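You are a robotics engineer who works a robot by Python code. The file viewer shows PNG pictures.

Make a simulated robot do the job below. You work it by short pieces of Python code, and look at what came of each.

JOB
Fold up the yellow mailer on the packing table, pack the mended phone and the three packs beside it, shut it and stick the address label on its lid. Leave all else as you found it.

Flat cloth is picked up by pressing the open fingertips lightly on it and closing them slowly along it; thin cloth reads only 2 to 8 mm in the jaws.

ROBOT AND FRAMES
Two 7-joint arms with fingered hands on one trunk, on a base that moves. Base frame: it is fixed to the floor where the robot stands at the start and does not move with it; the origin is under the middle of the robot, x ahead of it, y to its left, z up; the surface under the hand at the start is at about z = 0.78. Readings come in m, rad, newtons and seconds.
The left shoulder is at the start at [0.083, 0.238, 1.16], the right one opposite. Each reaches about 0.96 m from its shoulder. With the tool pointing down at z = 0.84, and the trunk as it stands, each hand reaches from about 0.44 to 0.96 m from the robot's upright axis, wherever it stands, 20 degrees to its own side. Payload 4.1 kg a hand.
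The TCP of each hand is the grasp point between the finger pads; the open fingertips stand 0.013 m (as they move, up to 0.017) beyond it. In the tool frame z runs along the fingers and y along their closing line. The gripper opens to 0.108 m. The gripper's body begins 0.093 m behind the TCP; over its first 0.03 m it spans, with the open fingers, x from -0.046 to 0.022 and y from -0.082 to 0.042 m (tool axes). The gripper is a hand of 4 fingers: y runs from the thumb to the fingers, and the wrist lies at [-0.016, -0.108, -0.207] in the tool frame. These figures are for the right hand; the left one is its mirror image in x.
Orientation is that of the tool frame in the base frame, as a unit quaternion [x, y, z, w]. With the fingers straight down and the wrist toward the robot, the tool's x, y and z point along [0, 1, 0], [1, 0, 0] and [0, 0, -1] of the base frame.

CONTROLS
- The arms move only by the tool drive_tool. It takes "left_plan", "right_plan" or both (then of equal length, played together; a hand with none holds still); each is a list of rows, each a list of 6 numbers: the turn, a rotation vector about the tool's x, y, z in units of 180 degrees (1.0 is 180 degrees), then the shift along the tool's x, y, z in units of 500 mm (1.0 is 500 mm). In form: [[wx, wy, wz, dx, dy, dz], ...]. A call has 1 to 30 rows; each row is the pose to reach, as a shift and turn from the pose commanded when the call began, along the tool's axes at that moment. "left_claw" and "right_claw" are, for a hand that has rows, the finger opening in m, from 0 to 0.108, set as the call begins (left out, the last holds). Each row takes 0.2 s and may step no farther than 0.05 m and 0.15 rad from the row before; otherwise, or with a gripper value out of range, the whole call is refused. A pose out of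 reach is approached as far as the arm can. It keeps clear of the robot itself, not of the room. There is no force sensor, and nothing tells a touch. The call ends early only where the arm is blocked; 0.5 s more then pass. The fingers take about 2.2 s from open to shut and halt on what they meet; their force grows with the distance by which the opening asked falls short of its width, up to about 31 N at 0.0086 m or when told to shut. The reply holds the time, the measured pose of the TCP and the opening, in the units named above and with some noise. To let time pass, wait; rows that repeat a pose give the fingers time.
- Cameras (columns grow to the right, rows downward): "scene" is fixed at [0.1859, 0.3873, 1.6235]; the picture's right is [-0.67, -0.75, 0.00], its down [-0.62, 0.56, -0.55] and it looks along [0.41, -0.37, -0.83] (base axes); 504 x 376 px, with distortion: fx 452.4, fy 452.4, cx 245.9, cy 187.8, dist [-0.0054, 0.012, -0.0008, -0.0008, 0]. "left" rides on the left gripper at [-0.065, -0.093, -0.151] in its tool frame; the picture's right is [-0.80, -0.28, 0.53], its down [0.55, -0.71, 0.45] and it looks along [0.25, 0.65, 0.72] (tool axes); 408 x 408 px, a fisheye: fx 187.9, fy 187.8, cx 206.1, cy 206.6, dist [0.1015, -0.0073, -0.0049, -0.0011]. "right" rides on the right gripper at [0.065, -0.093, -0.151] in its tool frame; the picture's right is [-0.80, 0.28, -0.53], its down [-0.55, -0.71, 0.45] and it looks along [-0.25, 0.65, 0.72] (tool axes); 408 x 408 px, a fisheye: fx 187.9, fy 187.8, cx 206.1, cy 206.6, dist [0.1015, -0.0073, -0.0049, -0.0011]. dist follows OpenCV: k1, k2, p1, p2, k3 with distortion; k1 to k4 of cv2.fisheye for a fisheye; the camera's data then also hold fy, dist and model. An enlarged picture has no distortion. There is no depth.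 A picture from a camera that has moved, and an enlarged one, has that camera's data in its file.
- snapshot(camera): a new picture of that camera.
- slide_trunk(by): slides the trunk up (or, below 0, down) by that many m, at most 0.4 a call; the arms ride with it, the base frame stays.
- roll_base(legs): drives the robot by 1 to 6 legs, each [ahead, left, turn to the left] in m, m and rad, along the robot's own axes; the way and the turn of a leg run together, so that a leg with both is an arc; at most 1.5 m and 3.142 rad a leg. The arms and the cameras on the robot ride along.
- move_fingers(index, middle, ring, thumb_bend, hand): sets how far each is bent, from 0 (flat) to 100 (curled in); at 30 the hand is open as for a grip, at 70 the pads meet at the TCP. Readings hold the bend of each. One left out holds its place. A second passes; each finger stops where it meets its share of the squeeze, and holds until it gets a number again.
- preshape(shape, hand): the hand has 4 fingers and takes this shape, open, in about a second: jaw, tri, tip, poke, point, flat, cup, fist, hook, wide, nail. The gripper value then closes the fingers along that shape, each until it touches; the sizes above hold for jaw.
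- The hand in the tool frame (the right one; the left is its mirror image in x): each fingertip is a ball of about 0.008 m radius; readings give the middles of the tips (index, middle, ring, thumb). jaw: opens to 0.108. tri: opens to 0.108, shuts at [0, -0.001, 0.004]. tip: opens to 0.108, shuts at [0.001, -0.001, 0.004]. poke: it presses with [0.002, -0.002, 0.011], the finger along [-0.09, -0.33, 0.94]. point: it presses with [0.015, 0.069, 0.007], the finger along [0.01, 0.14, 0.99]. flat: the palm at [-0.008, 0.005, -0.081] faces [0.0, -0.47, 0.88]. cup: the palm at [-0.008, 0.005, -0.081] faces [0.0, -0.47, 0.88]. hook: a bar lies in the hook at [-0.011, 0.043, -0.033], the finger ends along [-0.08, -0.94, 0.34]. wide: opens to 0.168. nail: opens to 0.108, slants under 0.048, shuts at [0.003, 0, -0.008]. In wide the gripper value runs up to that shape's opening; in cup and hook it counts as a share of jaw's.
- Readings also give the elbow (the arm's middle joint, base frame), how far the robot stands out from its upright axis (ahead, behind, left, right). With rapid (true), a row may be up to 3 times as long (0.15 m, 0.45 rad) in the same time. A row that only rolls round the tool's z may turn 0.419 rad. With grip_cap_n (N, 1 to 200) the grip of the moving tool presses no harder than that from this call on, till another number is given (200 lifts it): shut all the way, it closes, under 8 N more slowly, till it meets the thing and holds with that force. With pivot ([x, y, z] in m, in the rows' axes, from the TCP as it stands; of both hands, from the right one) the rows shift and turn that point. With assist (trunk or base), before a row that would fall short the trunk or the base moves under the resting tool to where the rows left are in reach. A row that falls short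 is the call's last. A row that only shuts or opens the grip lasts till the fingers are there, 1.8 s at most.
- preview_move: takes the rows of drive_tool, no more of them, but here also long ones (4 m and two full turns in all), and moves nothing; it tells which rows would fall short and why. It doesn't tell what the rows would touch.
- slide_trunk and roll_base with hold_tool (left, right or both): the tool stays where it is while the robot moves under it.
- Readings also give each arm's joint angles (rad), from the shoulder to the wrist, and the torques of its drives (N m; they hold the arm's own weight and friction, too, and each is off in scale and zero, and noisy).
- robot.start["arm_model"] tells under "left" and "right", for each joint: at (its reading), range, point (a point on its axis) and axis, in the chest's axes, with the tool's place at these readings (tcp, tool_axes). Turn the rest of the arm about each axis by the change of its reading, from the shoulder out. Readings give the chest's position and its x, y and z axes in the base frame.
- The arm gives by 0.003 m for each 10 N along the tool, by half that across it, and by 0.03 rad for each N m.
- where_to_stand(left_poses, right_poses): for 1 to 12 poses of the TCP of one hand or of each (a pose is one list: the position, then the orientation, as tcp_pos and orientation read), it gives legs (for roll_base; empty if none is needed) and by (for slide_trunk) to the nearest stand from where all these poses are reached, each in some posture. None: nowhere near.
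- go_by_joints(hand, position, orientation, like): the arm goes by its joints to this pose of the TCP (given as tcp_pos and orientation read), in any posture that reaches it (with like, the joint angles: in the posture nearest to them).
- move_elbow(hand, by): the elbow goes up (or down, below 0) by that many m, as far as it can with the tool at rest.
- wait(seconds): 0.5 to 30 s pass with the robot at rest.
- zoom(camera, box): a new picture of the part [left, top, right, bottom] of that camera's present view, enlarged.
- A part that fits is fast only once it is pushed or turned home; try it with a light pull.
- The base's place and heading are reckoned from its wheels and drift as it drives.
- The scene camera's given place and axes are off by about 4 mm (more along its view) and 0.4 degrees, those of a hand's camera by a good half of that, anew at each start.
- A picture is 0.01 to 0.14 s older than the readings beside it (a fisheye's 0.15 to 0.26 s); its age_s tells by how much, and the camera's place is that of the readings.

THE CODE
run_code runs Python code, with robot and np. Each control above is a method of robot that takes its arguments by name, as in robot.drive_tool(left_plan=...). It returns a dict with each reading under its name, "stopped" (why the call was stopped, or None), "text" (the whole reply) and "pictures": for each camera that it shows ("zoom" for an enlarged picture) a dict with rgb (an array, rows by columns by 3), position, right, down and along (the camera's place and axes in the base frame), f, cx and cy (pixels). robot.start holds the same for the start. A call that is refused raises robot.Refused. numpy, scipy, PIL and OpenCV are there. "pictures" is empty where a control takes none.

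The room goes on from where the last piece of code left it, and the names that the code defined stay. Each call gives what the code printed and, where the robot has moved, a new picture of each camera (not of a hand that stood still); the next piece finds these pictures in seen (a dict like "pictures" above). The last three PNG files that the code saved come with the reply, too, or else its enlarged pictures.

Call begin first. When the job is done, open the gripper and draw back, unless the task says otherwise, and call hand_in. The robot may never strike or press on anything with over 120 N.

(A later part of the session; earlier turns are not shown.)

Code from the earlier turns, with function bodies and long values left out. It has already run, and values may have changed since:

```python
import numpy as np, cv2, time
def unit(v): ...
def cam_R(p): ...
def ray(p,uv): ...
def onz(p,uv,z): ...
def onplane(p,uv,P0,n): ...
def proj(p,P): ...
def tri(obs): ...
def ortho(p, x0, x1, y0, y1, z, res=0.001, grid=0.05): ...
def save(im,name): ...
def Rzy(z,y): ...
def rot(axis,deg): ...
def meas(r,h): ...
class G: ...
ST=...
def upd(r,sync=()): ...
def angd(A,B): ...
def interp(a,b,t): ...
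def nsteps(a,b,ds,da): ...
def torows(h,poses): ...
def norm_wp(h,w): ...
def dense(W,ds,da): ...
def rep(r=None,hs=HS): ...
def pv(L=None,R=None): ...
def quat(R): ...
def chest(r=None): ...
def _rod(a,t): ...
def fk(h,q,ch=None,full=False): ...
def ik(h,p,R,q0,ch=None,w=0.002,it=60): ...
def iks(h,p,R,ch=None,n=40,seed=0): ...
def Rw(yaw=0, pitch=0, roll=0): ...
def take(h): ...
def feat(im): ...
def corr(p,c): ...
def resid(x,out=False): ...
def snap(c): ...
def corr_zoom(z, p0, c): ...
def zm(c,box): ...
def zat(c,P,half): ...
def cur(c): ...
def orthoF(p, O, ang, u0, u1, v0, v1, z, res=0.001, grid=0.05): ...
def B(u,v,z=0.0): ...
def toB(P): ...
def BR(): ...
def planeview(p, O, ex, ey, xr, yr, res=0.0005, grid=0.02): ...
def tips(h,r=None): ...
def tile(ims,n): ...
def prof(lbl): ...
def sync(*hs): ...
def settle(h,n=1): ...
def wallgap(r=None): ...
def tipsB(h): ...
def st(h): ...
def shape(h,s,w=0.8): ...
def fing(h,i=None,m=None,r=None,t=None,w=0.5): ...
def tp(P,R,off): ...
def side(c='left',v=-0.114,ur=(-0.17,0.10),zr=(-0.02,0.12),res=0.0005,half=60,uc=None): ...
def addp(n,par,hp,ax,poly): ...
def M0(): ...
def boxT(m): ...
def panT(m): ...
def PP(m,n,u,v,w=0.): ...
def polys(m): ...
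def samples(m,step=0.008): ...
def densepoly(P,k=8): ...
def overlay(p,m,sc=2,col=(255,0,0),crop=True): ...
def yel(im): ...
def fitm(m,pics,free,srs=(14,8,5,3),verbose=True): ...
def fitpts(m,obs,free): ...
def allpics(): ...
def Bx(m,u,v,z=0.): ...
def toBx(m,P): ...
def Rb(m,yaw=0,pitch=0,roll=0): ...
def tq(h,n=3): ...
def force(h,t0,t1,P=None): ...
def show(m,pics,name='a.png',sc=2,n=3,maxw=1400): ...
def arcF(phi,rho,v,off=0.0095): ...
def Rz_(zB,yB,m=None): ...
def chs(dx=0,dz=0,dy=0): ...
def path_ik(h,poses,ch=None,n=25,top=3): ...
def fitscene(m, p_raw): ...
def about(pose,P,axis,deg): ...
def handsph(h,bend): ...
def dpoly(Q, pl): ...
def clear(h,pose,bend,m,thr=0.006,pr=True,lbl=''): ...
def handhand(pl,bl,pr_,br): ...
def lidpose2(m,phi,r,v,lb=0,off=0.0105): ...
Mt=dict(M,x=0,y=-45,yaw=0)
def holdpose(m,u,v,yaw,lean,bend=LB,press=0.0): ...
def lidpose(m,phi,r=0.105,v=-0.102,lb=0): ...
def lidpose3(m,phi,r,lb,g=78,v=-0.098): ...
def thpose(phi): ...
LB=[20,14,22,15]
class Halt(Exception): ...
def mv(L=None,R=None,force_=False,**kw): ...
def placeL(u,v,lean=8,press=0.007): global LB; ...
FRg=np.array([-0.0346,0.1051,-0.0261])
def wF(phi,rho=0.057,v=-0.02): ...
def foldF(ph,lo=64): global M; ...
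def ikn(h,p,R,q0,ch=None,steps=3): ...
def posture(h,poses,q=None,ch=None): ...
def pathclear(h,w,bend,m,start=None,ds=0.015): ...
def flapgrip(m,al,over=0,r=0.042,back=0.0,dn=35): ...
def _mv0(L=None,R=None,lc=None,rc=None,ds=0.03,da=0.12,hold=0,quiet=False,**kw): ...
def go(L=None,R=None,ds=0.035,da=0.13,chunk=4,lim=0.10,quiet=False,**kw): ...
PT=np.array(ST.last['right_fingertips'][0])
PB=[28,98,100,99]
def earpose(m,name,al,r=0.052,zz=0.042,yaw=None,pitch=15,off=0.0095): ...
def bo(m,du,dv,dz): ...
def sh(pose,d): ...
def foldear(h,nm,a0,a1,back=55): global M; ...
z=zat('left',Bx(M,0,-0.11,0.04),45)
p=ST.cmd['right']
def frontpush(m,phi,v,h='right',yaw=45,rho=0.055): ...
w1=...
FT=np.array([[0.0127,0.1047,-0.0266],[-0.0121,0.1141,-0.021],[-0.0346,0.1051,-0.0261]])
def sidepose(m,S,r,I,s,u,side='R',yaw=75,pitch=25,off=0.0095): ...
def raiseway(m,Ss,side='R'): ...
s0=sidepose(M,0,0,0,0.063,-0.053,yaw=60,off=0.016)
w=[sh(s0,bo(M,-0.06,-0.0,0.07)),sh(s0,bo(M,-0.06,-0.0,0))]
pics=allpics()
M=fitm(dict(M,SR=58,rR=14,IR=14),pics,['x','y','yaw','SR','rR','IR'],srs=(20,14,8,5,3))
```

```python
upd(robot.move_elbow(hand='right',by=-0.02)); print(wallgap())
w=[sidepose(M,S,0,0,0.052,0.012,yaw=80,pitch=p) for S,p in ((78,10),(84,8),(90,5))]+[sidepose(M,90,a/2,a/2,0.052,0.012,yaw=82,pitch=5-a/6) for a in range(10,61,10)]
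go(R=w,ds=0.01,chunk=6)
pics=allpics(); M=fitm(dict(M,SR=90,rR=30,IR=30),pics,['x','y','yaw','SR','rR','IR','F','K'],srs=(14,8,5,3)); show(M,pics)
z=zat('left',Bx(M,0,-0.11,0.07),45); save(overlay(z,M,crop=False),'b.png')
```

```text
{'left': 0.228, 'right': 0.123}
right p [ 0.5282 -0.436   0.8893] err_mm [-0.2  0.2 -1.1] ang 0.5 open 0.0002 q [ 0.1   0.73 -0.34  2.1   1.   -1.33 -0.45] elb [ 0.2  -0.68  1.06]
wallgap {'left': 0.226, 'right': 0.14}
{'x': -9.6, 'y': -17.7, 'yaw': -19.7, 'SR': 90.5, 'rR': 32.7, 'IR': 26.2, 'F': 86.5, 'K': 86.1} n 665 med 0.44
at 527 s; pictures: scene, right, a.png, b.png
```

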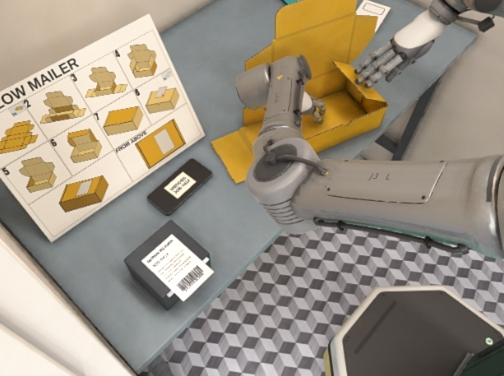

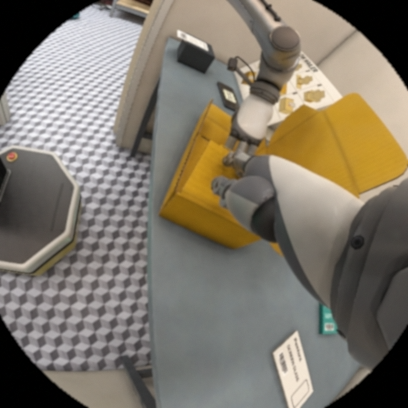

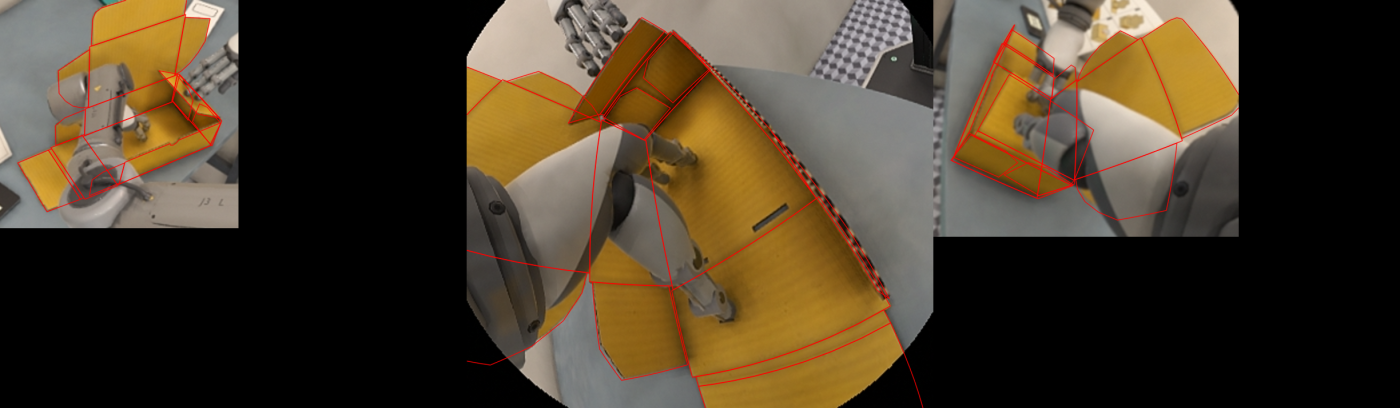

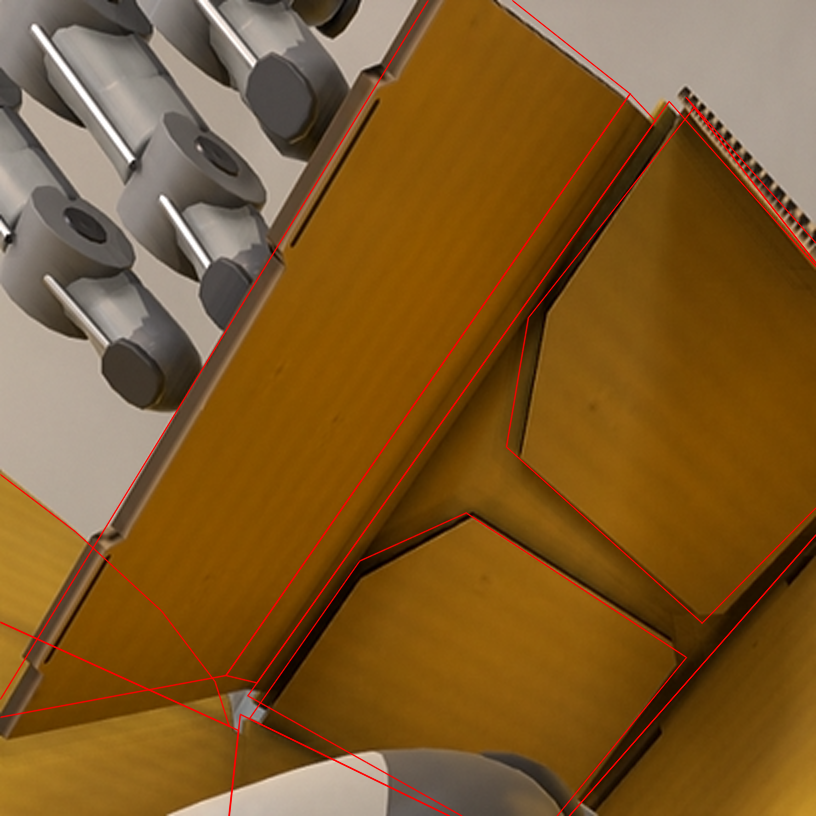

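```python
w=[sidepose(M,90,a/2,a/2,0.052,0.012,yaw=82,pitch=5-a/6) for a in (45,30,15)]+[sidepose(M,S,2,2,0.055,0.012,yaw=80,pitch=p) for S,p in ((85,8),(70,12),(55,15),(40,18))]
go(R=w,ds=0.015,chunk=6,quiet=True)
mv(R=sh(ST.cmd['right'],bo(M,0,-0.0,0.045)),quiet=True) if False else None
pics=allpics(); M=fitm(dict(M,SR=50,rR=5,IR=5),pics,['x','y','yaw','SR','rR','IR','F','K','eFR','eKR'],srs=(20,14,8,5,3)); show(M,pics)
def rollkey(m,S,psi,side='R',u=0.0,g=None):
    sg=1 if side=='L' else -1; mm=dict(m); r=min(90,psi/2 if psi<80 else 40+(psi-80)*0.8); mm['S'+side]=S; mm['r'+side]=r; mm['I'+side]=psi-r
    s=np.interp(psi,[0,120,180],[0.053,0.052,0.040]); Fp=PP(mm,'I'+side,u,sg*(0.203+s),-0.0095)
    th=np.interp(psi,[0,45,60,75,90,105,120,135,150,165,180],[40,40,36,32,24,12,0,-8,-15,-20,-20])
    if g is None: g=np.interp(psi,[0,30,60,75,90],[0.1,0.05,0.012,0.003,0.0])
    w_=0.118-sg*toBx(m,Fp)[1]; d=min(0.122,(w_+0.0105+g)/np.cos(np.radians(th))) if S>85 else 0.122
    R=Rb(m,-sg*90,th); return tp(Fp,R,[-sg*-0.009,d/2,0.0042]),d-0.0155,mm
for S,psi in [(50,8),(70,8),(90,8)]+[(90,a) for a in range(30,181,15)]:
    ps,o,mm=rollkey(M,S,psi); b=np.interp(o,[0,0.03,0.06,0.108],[70,59,47,30]); print(round(o,3),handhand(meas(ST.last,'left'),LB,ps,[b]*4),end=' '); clear('right',ps,[b]*4,mm,thr=0.004,lbl='%d %d'%(S,psi))
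w=[rollkey(M,S,psi)[0] for S,psi in [(45,8),(70,8),(90,8)]+[(90,a) for a in range(30,181,15)]]
print(posture('right',dense({'right':w},0.03,0.12)['right'])); pv(R=w)
```

```text
{'x': -10.1, 'y': -17.8, 'yaw': -19.7, 'SR': 65.6, 'rR': 4.7, 'IR': 10.2, 'F': 86.8, 'K': 86.0, 'eFR': 75.4, 'eKR': 86.7} n 646 med 0.48
0.106 ('mT', 'mT', 207) 50 8 {'IR:iT': 1, 'IR:mT': 1, 'IR:rT': 1}
0.106 ('mP', 'mT', 178) 70 8 {'IR:iT': 1, 'IR:mT': 1, 'IR:rT': 3}
0.106 ('mP', 'mT', 140) 90 8 {'IR:iT': 1, 'IR:mT': 1, 'IR:rT': 4}
0.09 ('mP', 'mT', 120) 90 30 {'IR:iT': 0, 'IR:mT': 0, 'IR:rT': 4}
0.082 ('mP', 'mT', 106) 90 45 {'IR:iT': 0, 'IR:mT': 0, 'IR:rT': 4}
0.067 ('mP', 'mT', 91) 90 60 {'eFR:tT': 2, 'IR:iT': 0, 'IR:mT': 0, 'IR:rT': 4}
0.063 ('mP', 'mT', 77) 90 75 {'eFR:tT': -7, 'IR:iT': 1, 'IR:mT': 0, 'IR:rT': 4}
0.06 ('mP', 'mT', 65) 90 90 {'eFR:tT': -7, 'SR:tT': 2, 'IR:iT': 1, 'IR:mT': 0, 'IR:rT': 4}
0.056 ('mP', 'mT', 57) 90 105 {'eFR:tT': -7, 'SR:tT': 2, 'IR:iT': 1, 'IR:mT': 0, 'IR:rT': 4}
0.052 ('mP', 'rM', 49) 90 120 {'eFR:tT': -6, 'SR:tT': 1, 'IR:iT': 1, 'IR:mT': 0, 'IR:rT': 4}
0.045 ('mP', 'mP', 48) 90 135 {'eFR:tT': -7, 'SR:tT': 1, 'IR:iT': 1, 'IR:mT': 0, 'IR:rT': 3}
0.036 ('mP', 'mP', 44) 90 150 {'eFR:tM': 3, 'eFR:tT': -7, 'SR:tT': 1, 'IR:iT': 1, 'IR:mT': 0, 'IR:rT': 3}
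0.026 ('mM', 'mP', 47) 90 165 {'eFR:tM': 0, 'eFR:tT': -9, 'SR:tM': 3, 'SR:tT': 0, 'rR:tM': 3, 'rR:tT': 3, 'IR:iT': 0, 'IR:mT': 0, 'IR:rT': 3}
0.014 ('mM', 'mP', 56) 90 180 {'eFR:tM': -6, 'eFR:tT': -8, 'SR:tM': 0, 'SR:tT': 0, 'rR:tM': 0, 'rR:tT': 2, 'IR:iT': 0, 'IR:mT': 0, 'IR:rT': 2}
{'err': 0.0, 'mg': 0.6, 'j': 6, 'q4max': 1.83, 'q4min': 1.35, 'wr': 0.59, 'gap': 0.13, 'qend': [0.4, 0.6, -0.68, 1.77, 0.85, -1.4, -0.44]}
every row is in reach
right fingertips at the last pose, as now bent (base frame): [[0.59, -0.272, 0.815], [0.615, -0.271, 0.806], [0.637, -0.284, 0.814], [0.577, -0.317, 0.835]]
at 531 s; pictures: scene, right, a.png
```

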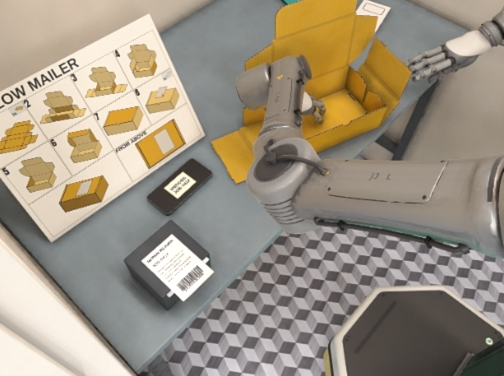

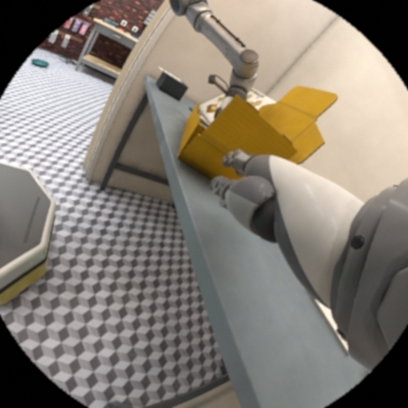

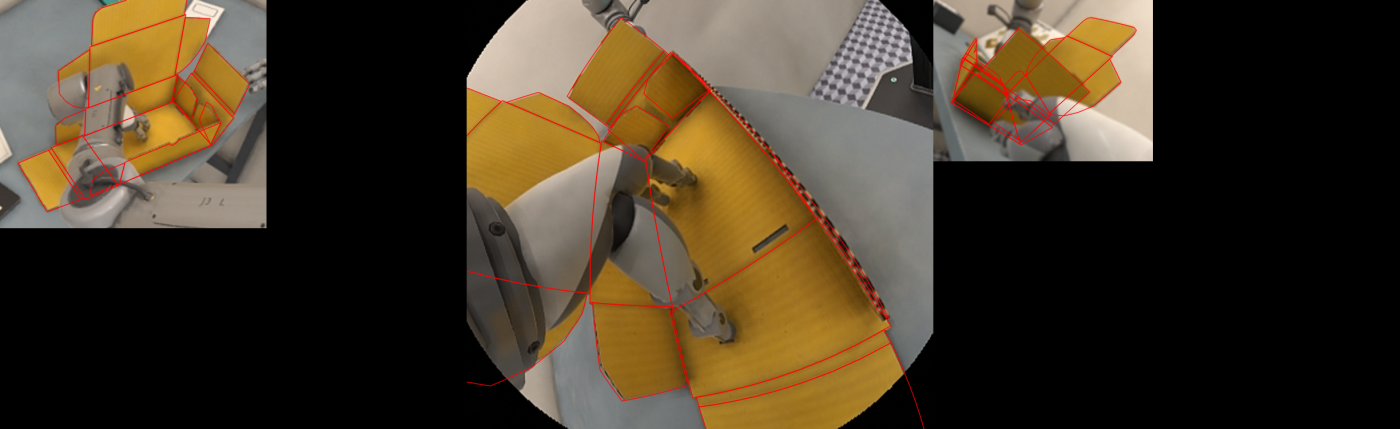

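```python
M.update(eFR=89,eKR=92)
mv(R=sh(ST.cmd['right'],bo(M,0,-0.0,0.035)),quiet=True); shape('right','jaw',0.8)
ps,o,mm=rollkey(M,55,12); print(pathclear('right',ps,[30]*4,M)); go(R=ps,quiet=True); settle('right')
def rollto(h,side,keys):
    for S,psi in keys:
        ps,o,mm=rollkey(M,S,psi,side); k={h[0].upper():ps,h[0]+'c':round(o,4)}
        mv(ds=0.008,da=0.06,quiet=True,**k)
        if wallgap()[h]<0.08: upd(robot.move_elbow(hand=h,by=-0.03))
    return mm
mm=rollto('right','R',[(70,12),(82,12),(90,15),(90,30),(90,45),(90,60),(90,75),(90,90),(90,105),(90,120)]); st('right'); print(toBx(M,tips('right')))
pics=allpics(); M=fitm(mm,pics,['x','y','yaw','SR','F','K'],srs=(8,5,3)); show(M,pics)
z=zat('left',Bx(M,0,-0.09,0.05),50); save(overlay(z,M,crop=False),'b.png')
```

```text
(27, 'IR:iT')
right tcpB [ -52.1 -104.5   63.7] err [-0.8 -1.  -1.9] ang 0.2 tips [[-49.4, -69.7, 58.9], [-31.1, -76.1, 58.9], [-15.6, -82.0, 63.2], [-61.2, -139.4, 60.5]] bend [50.0, 50.0, 51.0, 51.0] op 0.0522
[[-0.0195 -0.0621  0.0589]
 [-0.0001 -0.0619  0.0589]
 [ 0.0164 -0.0623  0.0632]
 [-0.0071 -0.1317  0.0605]]
{'x': -9.1, 'y': -16.4, 'yaw': -19.8, 'SR': 85.0, 'F': 87.1, 'K': 86.0} n 559 med 0.67
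at 547 s; pictures: scene, right, a.png, b.png
```

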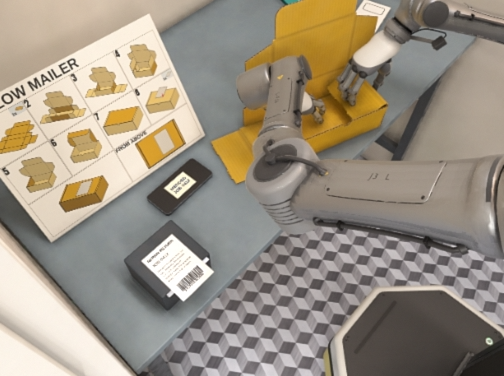

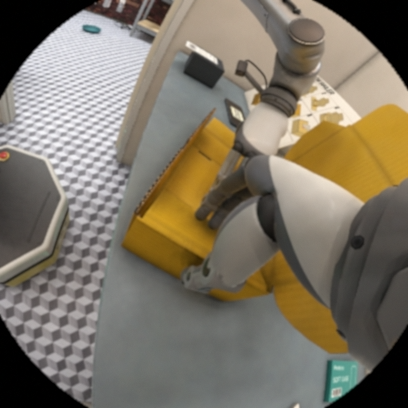

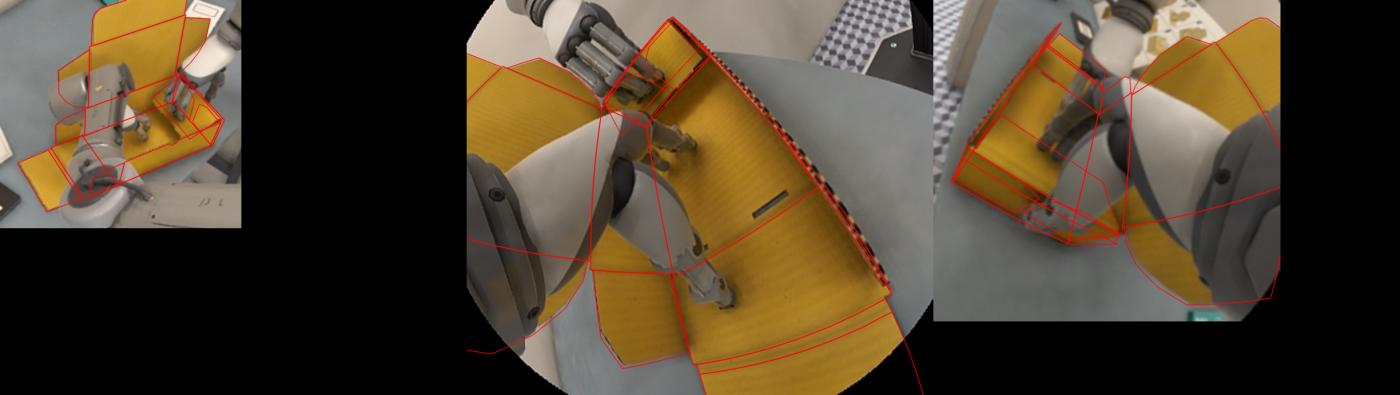

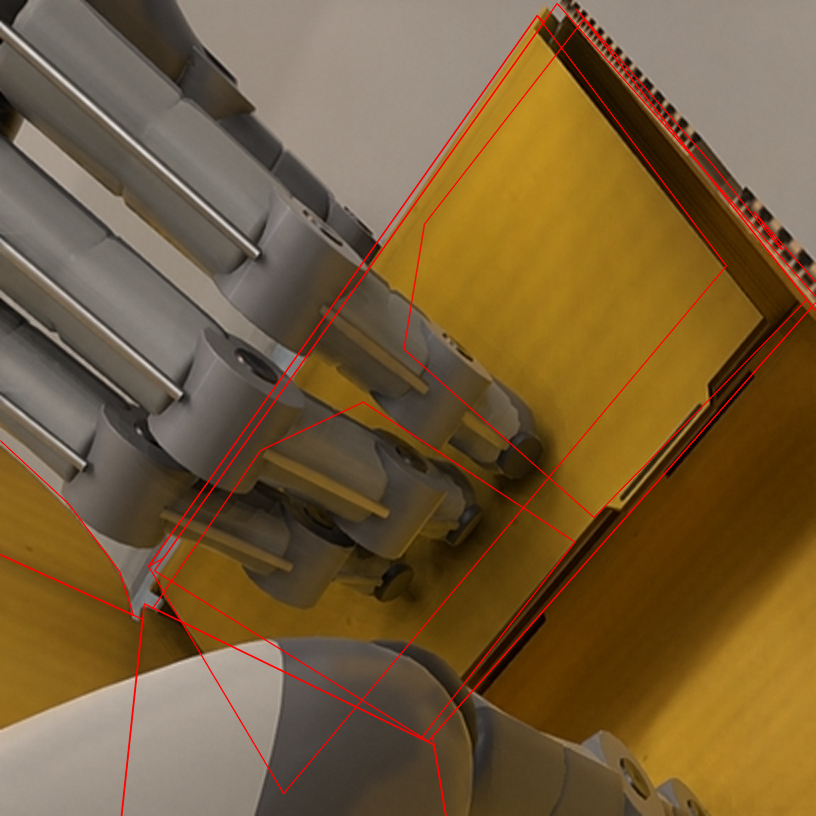

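```python
M.update(x=-9.6,y=-16.5,SR=90)
ST.cmd['right']=meas(ST.last,'right')
mm=rollto('right','R',[(90,128),(90,135),(90,143),(90,150),(90,158),(90,165)]); st('right'); print(toBx(M,tips('right')))
z1=zat('left',Bx(M,0,-0.10,0.03),40)
mm=rollto('right','R',[(90,172),(90,180)]); upd(robot.wait(seconds=0.5)); st('right'); print(toBx(M,tips('right')))
z=zat('left',Bx(M,0,-0.10,0.03),40); save(cv2.resize(np.hstack([z1['rgb'],z['rgb']]),None,fx=1.7,fy=1.7,interpolation=cv2.INTER_CUBIC),'b.png')
```

```text
right tcpB [ -55.3 -113.4   49.9] err [-0.2  1.2  1.3] ang 0.1 tips [[-57.9, -95.4, 40.8], [-41.8, -99.2, 41.1], [-24.8, -108.9, 45.0], [-60.5, -132.4, 54.7]] bend [63.0, 62.0, 64.0, 60.0] op 0.0265
[[-0.0187 -0.0906  0.0408]
 [-0.0023 -0.0888  0.0411]
 [ 0.017  -0.0921  0.045 ]
 [-0.0086 -0.1263  0.0547]]
right tcpB [ -56.7 -119.7   47.1] err [ 0.2 -0.1  1.4] ang 0.3 tips [[-61.8, -106.9, 42.0], [-43.8, -112.9, 40.8], [-28.1, -119.2, 44.2], [-61.3, -130.2, 50.2]] bend [70.0, 69.0, 69.0, 63.0] op 0.017
[[-0.0184 -0.1027  0.042 ]
 [ 0.0005 -0.1023  0.0408]
 [ 0.0174 -0.1029  0.0442]
 [-0.0101 -0.1245  0.0502]]
at 554 s; pictures: scene, right, b.png
```

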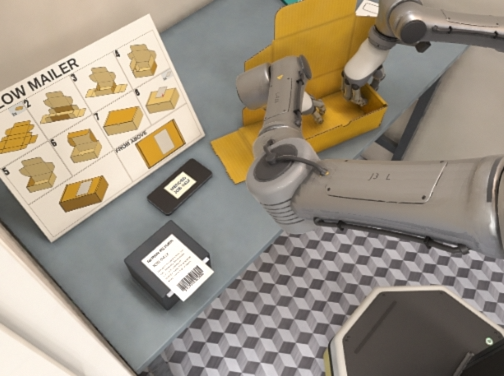

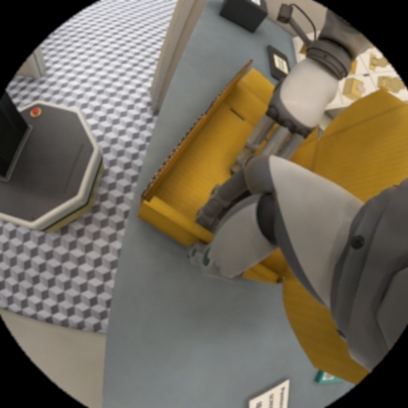

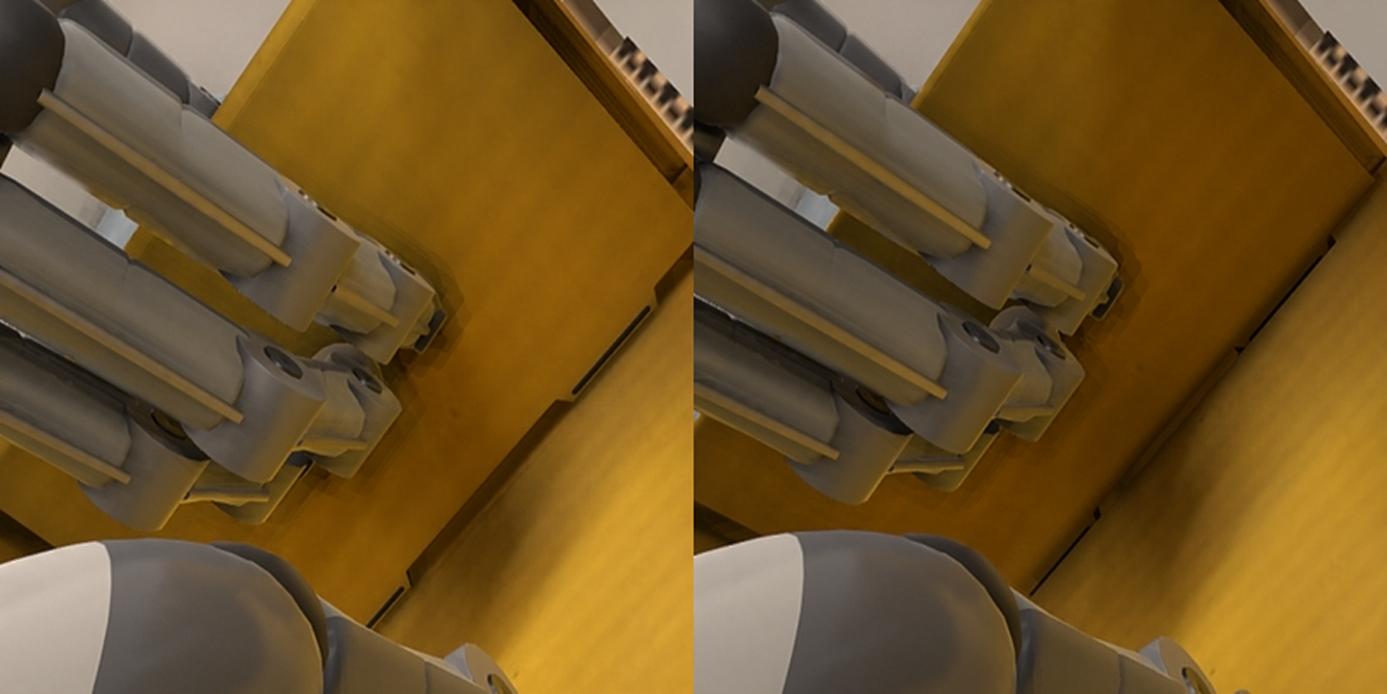

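```python
mv(rc=0.0,hold=2,quiet=True); st('right')
ps,o,mm=rollkey(M,90,180); p,R=ST.cmd['right']
mv(rc=0.035,hold=2,quiet=True); mv(R=(p+[0,0,0.004],Rb(M,90,-5)),rc=0.06,hold=2,quiet=True); st('right')
z=zat('left',Bx(M,0,-0.10,0.03),45); M.update(SR=90,rR=90,IR=90); save(overlay(z,M,crop=False),'b.png')
```

```text
right tcpB [ -55.9 -119.1   47.2] err [1.  0.6 1.5] ang 0.4 tips [[-61.3, -108.1, 41.3], [-43.7, -114.3, 41.9], [-27.8, -119.7, 46.0], [-60.9, -129.3, 50.8]] bend [70.0, 70.0, 70.0, 64.0] op 0.0129
right tcpB [ -58.  -121.7   48.6] err [-1.1 -2.  -1.1] ang 0.4 tips [[-54.5, -83.9, 41.2], [-36.6, -89.7, 41.6], [-20.2, -94.6, 45.4], [-67.3, -158.5, 49.3]] bend [48.0, 48.0, 48.0, 48.0] op 0.0577
at 558 s; pictures: scene, right, b.png
```

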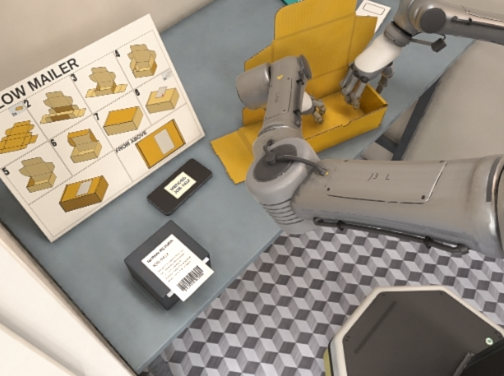

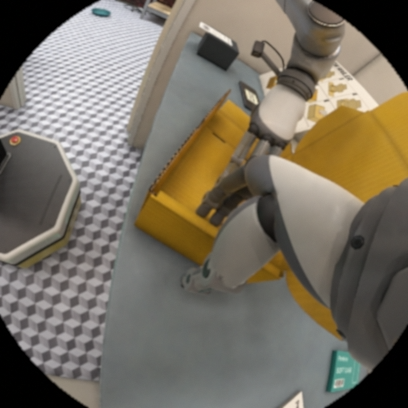

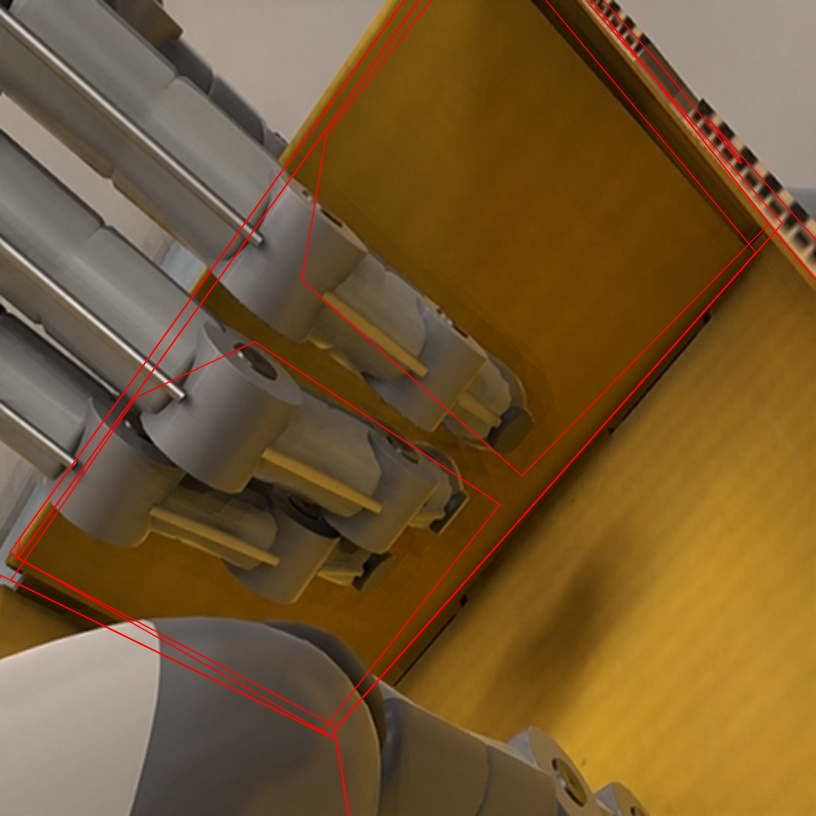

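```python
p,R=ST.cmd['left']
mv(L=(p+[0,0,0.11],R),ds=0.02,quiet=True)
go(L=[(B(-0.06,0.24,0.16),Rw(-50,0))],quiet=True); shape('left','point',0)
pics=allpics(); M=fitm(M,pics,['x','y','yaw','F','K','lid','SR'])
gp=lambda m,ov=0:(Bx(m,-0.009,-0.1155,0.047),Rb(m,90+ov,0))
mv(R=gp(M),quiet=True); mv(rc=0.0,hold=2,quiet=True); st('right')
Mt=dict(M,x=-10,y=-20,yaw=20)
w=[gp(dict(M,x=M['x']+(Mt['x']-M['x'])*t,y=M['y']+(Mt['y']-M['y'])*t,yaw=M['yaw']+(20-M['yaw'])*t),4*min(1,t*4)) for t in np.linspace(0,1,11)[1:]]
print(posture('right',w)); go(R=w,ds=0.008,da=0.04,chunk=10)
pics=allpics(); M=fitm(Mt,pics,['x','y','yaw','F','K','lid','SR'],srs=(25,18,10,6,3)); show(M,pics)
```

```text
Traceback (most recent call last):
  File "code83", line 4, in <module>
    go(L=[(B(-0.06,0.24,0.16),Rw(-50,0))],quiet=True); shape('left','point',0)
    ~~^^^^^^^^^^^^^^^^^^^^^^^^^^^^^^^^^^^^^^^^^^^^^^^
Halt: posture left {'err': 0.0, 'mg': 0.43, 'j': 4, 'q4max': 2.09, 'q4min': 1.9, 'wr': 0.53, 'gap': 0.05, 'qend': [0.37, 0.62, -0.64, 2.09, 0.76, -1.24, -0.02]}
at 562 s; pictures: scene, left
```

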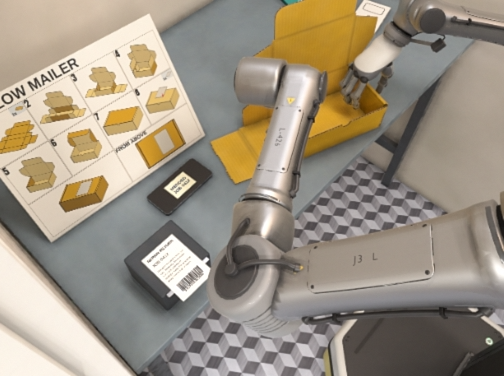

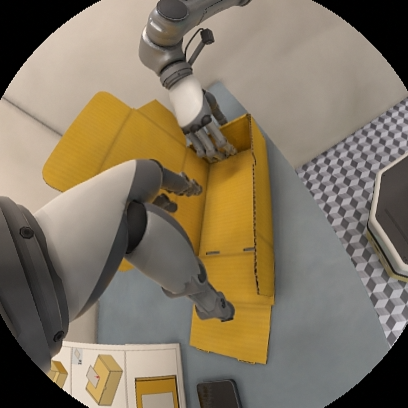

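```python
def rebase(legs,hold='both',free=('x','y','yaw')):
    global M
    r=upd(robot.roll_base(legs=legs,hold_tool=hold) if hold else robot.roll_base(legs=legs)); print(r['stopped'],r['robot x, y, heading']); sync('left','right')
    pics=allpics(); M=fitm(M,pics[1:],list(free)); fitscene(M,robot.snapshot(camera='scene')['pictures']['scene']); print(wallgap())
rebase([[0,-0.07,0]])
go(L=[(B(-0.06,0.22,0.16),Rw(-45,0))]); shape('left','point',0)
pics=allpics(); M=fitm(M,pics,['x','y','yaw','F','K','lid','SR'])
gp=lambda m,ov=0:(Bx(m,-0.009,-0.1155,0.047),Rb(m,90+ov,0))
mv(R=gp(M),quiet=True); mv(rc=0.0,hold=2,quiet=True); st('right')
Mt=dict(M,x=-10,y=-20,yaw=20)
w=[gp(dict(M,x=M['x']+(Mt['x']-M['x'])*t,y=M['y']+(Mt['y']-M['y'])*t,yaw=M['yaw']+(20-M['yaw'])*t),3*min(1,t*4)) for t in np.linspace(0,1,11)[1:]]
print(posture('right',w)); go(R=w,ds=0.008,da=0.04,chunk=10)
pics=allpics(); M=fitm(Mt,pics,['x','y','yaw','F','K','lid','SR'],srs=(25,18,10,6,3)); show(M,pics)
```

```text
None [0.0305, -0.2802, 0.081]
{'x': -9.6, 'y': -14.2, 'yaw': -20.0} n 425 med 0.46
{'x': -8.8, 'y': -18.2, 'yaw': -19.7} n 204 med 0.33
[-0.0018 -0.0001  0.0053 -0.0025 -0.014  -0.0052]
{'left': 0.118, 'right': 0.149}
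left p [ 0.5432 -0.0401  0.9411] err_mm [-0.8 -0.3  1.1] ang 0.3 open 0.1222 q [ 0.26  0.72 -0.53  2.17  0.73 -1.25  0.11] elb [0.18 0.21 1.06]
wallgap {'left': 0.103, 'right': 0.149}
{'x': -8.9, 'y': -13.5, 'yaw': -20.0, 'F': 86.8, 'K': 85.9, 'lid': -1.1, 'SR': 88.1} n 646 med 0.42
right tcpB [ -56.2 -121.5   46.5] err [ 0.6 -2.5 -0.5] ang 0.4 tips [[-60.7, -112.5, 41.7], [-43.7, -118.7, 41.7], [-28.8, -126.1, 46.8], [-60.0, -132.8, 43.6]] bend [70.0, 70.0, 71.0, 67.0] op 0.0026
{'err': 0.0, 'mg': 0.55, 'j': 6, 'q4max': 1.76, 'q4min': 1.2, 'wr': 0.59, 'gap': 0.14, 'qend': [0.72, 0.47, -0.68, 1.2, 1.44, -1.46, -1.46]}
right p [ 0.6544 -0.3853  0.8273] err_mm [-0.4 -2.1  0.3] ang 0.4 open 0.0017 q [ 0.7   0.48 -0.68  1.23  1.43 -1.46 -1.44] elb [ 0.41 -0.61  1.1 ]
wallgap {'left': 0.104, 'right': 0.186}
{'x': 1.6, 'y': -20.9, 'yaw': 14.7, 'F': 86.3, 'K': 85.5, 'lid': -0.6, 'SR': 87.8} n 740 med 0.38
at 580 s; pictures: scene, right, left, a.png
```

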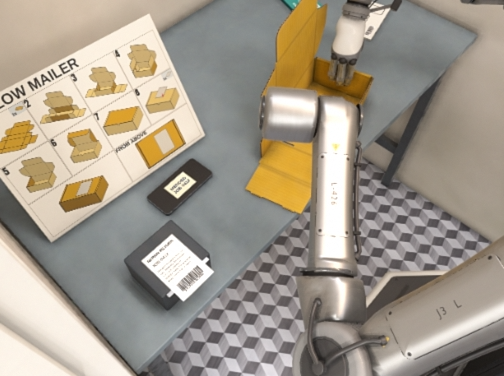

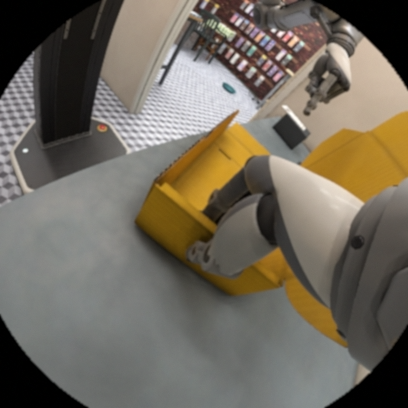

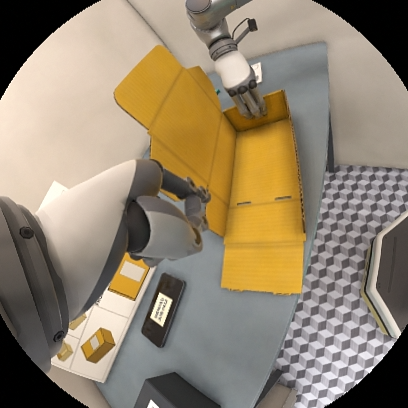

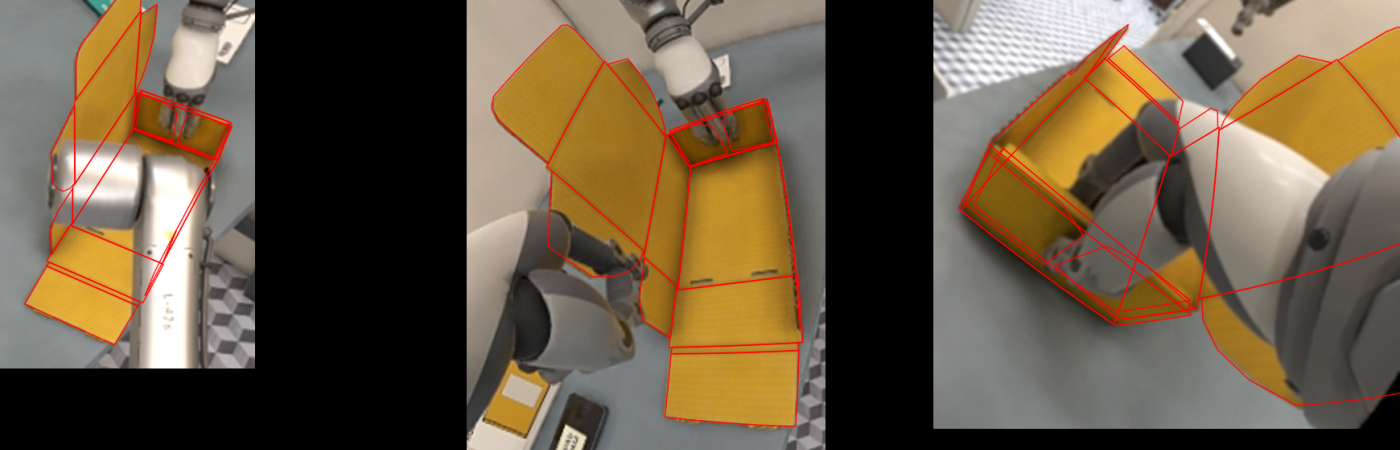

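```python
mv(R=(gp(Mt)[0]+bo(Mt,-0.002,0,0),Rb(Mt,90+9,0)),ds=0.005,da=0.02,quiet=True)
mv(rc=0.05,hold=2,quiet=True); p,R=ST.cmd['right']; mv(R=(p+[0,0,0.06],Rb(Mt,90,0)),ds=0.015,quiet=True)
pics=allpics(); M=fitm(Mt,pics,['x','y','yaw','F','K','lid','SR'],srs=(18,10,6,3))
def holdpose2(h,m,u,v,yaw,bend,press=0.0):
    R0=Rb(m,yaw,0); n,P,r=handsph(h,bend); ix=lambda k:[i for i,a in enumerate(n) if a==k][-1]
    it=(P[ix('iT')]+P[ix('mT')])/2; tt=P[ix('tT')]; d=R0@(it-tt); R=rot(np.cross(d,[0,0,1]),-np.degrees(np.arcsin(d[2]/np.linalg.norm(d)))+1e-9)@R0
    return tp(Bx(m,u,v,0.0115-press),R,(it+tt)/2)
RB=[30,30,30,30]
for yaw,u,v in ((65,-0.008,-0.037),(75,-0.008,-0.035),(60,-0.005,-0.04)):
    hp=holdpose2('right',M,u,v,yaw,RB); clear('right',hp,RB,dict(M,eKL=130,eFL=130),thr=0.015)
    print([handhand(rollkey(M,90,a,'L')[0],[55]*4,hp,RB) for a in (120,135,150,165)])
```

```text
{'x': -13.4, 'y': -23.8, 'yaw': 21.3, 'F': 87.7, 'K': 84.7, 'lid': 0.1, 'SR': 86.4} n 709 med 0.56
 {'base:iT': 2, 'base:mT': 2, 'base:rT': 6, 'base:tT': 2, 'eFR:tM': 11, 'eFR:tT': 11, 'IR:tM': 9, 'IR:tT': 7, 'table:iT': 4, 'table:mT': 3, 'table:rT': 7, 'table:tT': 3}
[('mP', 'iP', 25), ('mP', 'iP', 19), ('mP', 'iP', 16), ('mP', 'iP', 17)]
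 {'base:iT': 2, 'base:mT': 2, 'base:rT': 6, 'base:tT': 2, 'eFR:tM': 10, 'eFR:tT': 10, 'SR:tT': 14, 'IR:tM': 8, 'IR:tT': 6, 'table:iT': 4, 'table:mT': 3, 'table:rT': 7, 'table:tT': 3}
[('mP', 'iP', 24), ('mP', 'iP', 19), ('mP', 'iP', 15), ('mP', 'iP', 15)]
 {'base:iT': 2, 'base:mT': 2, 'base:rT': 6, 'base:tT': 2, 'eFR:tM': 10, 'eFR:tT': 10, 'SR:tT': 14, 'IR:tM': 8, 'IR:tT': 6, 'table:iT': 4, 'table:mT': 3, 'table:rT': 7, 'table:tT': 3}
[('mP', 'iP', 28), ('mP', 'iP', 23), ('mP', 'iP', 20), ('mP', 'iP', 21)]
at 586 s; pictures: scene, right
```

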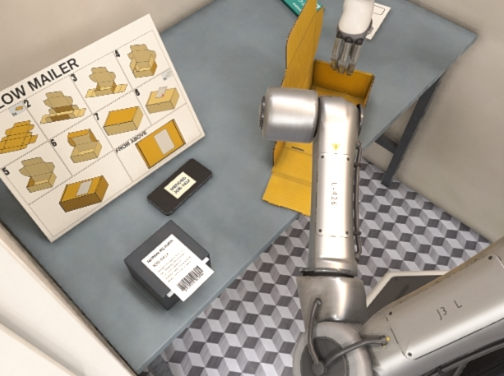

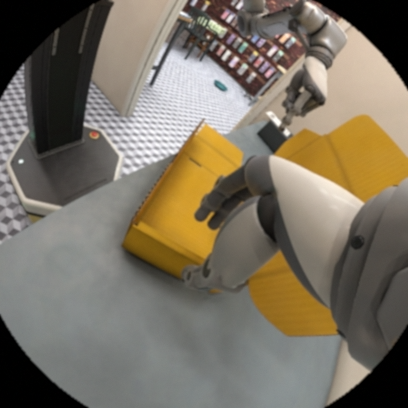

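```python
RB=[38]*4; hp=holdpose2('right',M,-0.004,-0.048,60,RB); clear('right',hp,RB,M,thr=0.012)
go(R=sh(hp,[0,0,0.09]),rc=0.085,quiet=True); settle('right')
mv(R=sh(hp,[0,0,0.010]),ds=0.02,quiet=True); t0=tq('right',2)
mv(R=sh(hp,[0,0,-0.006]),ds=0.006,hold=1,quiet=True); st('right'); print(force('right',t0,tq('right',1)),toBx(M,tips('right')))
print(ST.last['left_fingertips'])
for nm in ('eKL','eFL'):
    w=[earpose(M,nm,a,pitch=10) for a in range(-12,131,10)]; print(nm,posture('left',dense({'left':w},0.03,0.12)['left']),handhand(w[-1],PB,hp,RB))
    for al in (-12,0,60,130):
        mm=dict(M); mm[nm]=max(al,0); clear('left',earpose(M,nm,al,pitch=10),PB,mm,thr=0.005,lbl='%s %d'%(nm,al))
e0=earpose(M,'eKL',-12,pitch=10)
w=[sh(e0,bo(M,-0.01,0.07,0.10)),sh(e0,bo(M,0,0.05,0.0)),e0]; print(pathclear('left',w,PB,M),[toB(x[0]) for x in w])
```

```text
{'base:iT': 2, 'base:mT': 2, 'base:rT': 6, 'base:tT': 2, 'eFR:tB': 12, 'eFR:tM': 8, 'eFR:tT': 8, 'IR:tB': 11, 'IR:tM': 5, 'IR:tT': 5, 'table:iT': 4, 'table:mT': 3, 'table:rT': 7, 'table:tT': 3}
right tcpB [  0.1 -68.6  13.6] err [2.9 0.9 4.6] ang 0.4 tips [[-1.3, -17.4, 10.0], [16.4, -21.1, 10.2], [35.3, -23.4, 13.9], [-1.8, -120.5, 11.1]] bend [39.0, 39.0, 39.0, 39.0] op 0.0825
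[-3.2  0.1 14.8] [[ 0.0134  0.0014  0.0126]
 [ 0.0286 -0.0085  0.0128]
 [ 0.0453 -0.0175  0.0165]
 [-0.0237 -0.0938  0.0121]]
[[-0.0134, 0.0625, 0.0026], [0.0115, -0.0069, -0.0609], [0.0266, -0.0108, -0.0681], [-0.0107, 0.0338, -0.0283]]
eKL {'err': 0.0002, 'mg': 0.47, 'j': 4, 'q4max': 2.05, 'q4min': 1.51, 'wr': 0.52, 'gap': 0.1, 'qend': [0.19, 0.47, -0.64, 1.82, 0.64, -0.86, -0.21]} ('iT', 'iM', 76)
eKL -12 {}
eKL 0 {'eKL:iM': 4, 'eKL:iT': 5}
eKL 60 {}
eKL 130 {'eKL:iT': 0}
eFL {'err': 0.0, 'mg': 0.32, 'j': 4, 'q4max': 2.19, 'q4min': 1.87, 'wr': 0.34, 'gap': 0.09, 'qend': [0.44, 0.78, -1.16, 1.87, 0.62, -0.52, 0.13]} ('iT', 'iM', 79)
eFL -12 {}
eFL 0 {'eFL:iM': -2, 'eFL:iT': -3}
eFL 60 {'eFL:iT': 2}
eFL 130 {}
(14, 'dL:iT') [array([-0.0253,  0.2922,  0.1289]), array([-0.0087,  0.2772,  0.0289]), array([0.0095, 0.2306, 0.0289])]
at 592 s; pictures: scene, right
```

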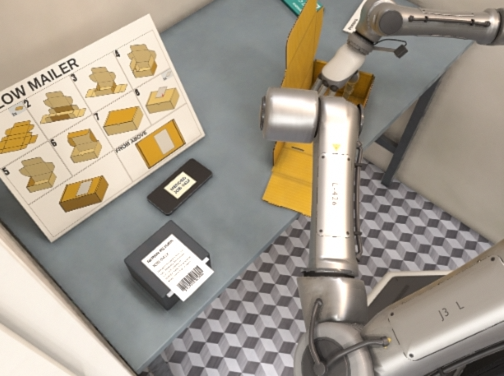

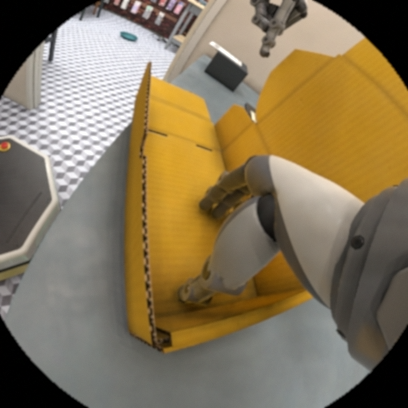

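```python
upd(robot.wait(seconds=0.5)); PT=np.array(ST.last['left_fingertips'][0])*[-1,1,1]; print(PT)
e0=earpose(M,'eKL',-13,pitch=10)
w=[sh(e0,bo(M,-0.01,0.07,0.10)),sh(e0,bo(M,0,0.05,0.0)),e0]
go(L=w); settle('left')
pics=foldear('left','eKL',-5,126); show(M,pics); print(wallgap())
```

```text
[0.0134 0.0625 0.0026]
WALLGAP {'left': 0.058, 'right': 0.191}
left p [ 0.6154 -0.0296  0.8117] err_mm [ 2.1 -1.6 -1.2] ang 0.2 open 0.0001 q [ 0.36  0.55 -0.43  1.52  1.28 -1.07 -0.94] elb [0.23 0.16 1.05]
wallgap {'left': 0.163, 'right': 0.191}
{'x': -14.6, 'y': -21.4, 'yaw': 21.0, 'K': 84.7, 'eKL': 292.0} n 635 med 0.62
{'x': -15.6, 'y': -21.2, 'yaw': 21.3, 'F': 87.7, 'K': 85.5, 'lid': -1.3, 'eKL': -30.7} n 676 med 0.62
{'left': 0.163, 'right': 0.189}
at 604 s; pictures: scene, left, a.png
```

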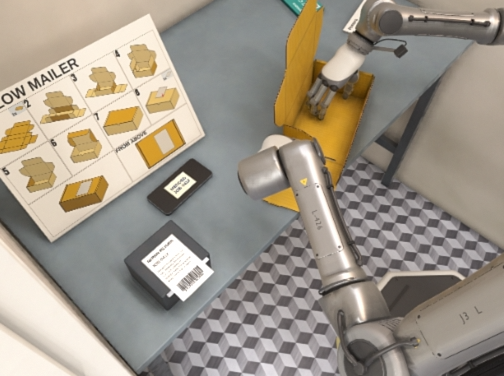

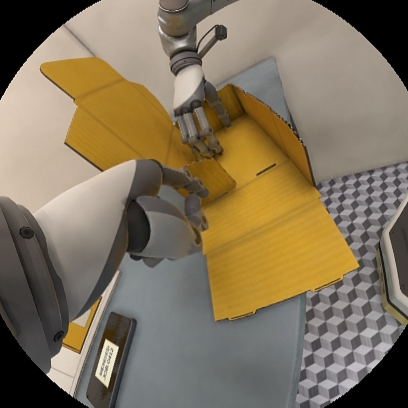

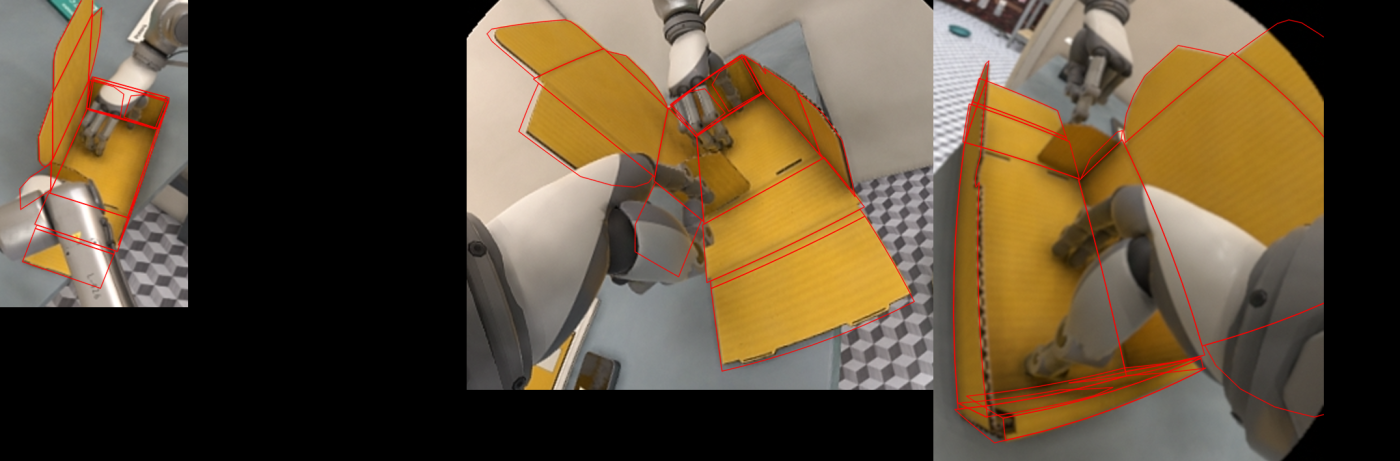

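```python
M['eKL']=100
M=fitm(M,pics,['x','y','yaw','F','K','lid','dL','SL','SR'])
z1=zat('right',Bx(M,0.04,0.11,0.04),40); z2=zat('left',Bx(M,0.04,0.11,0.04),60)
save(np.hstack([overlay(z1,M,1.6,crop=False),overlay(z2,M,1.6,crop=False)]),'b.png'); show(M,pics)
```

```text
{'x': -14.2, 'y': -24.6, 'yaw': 21.4, 'F': 87.6, 'K': 85.5, 'lid': -1.1, 'dL': -0.2, 'SL': 0.5, 'SR': 89.4} n 738 med 0.5
at 604 s; pictures: b.png, a.png
```

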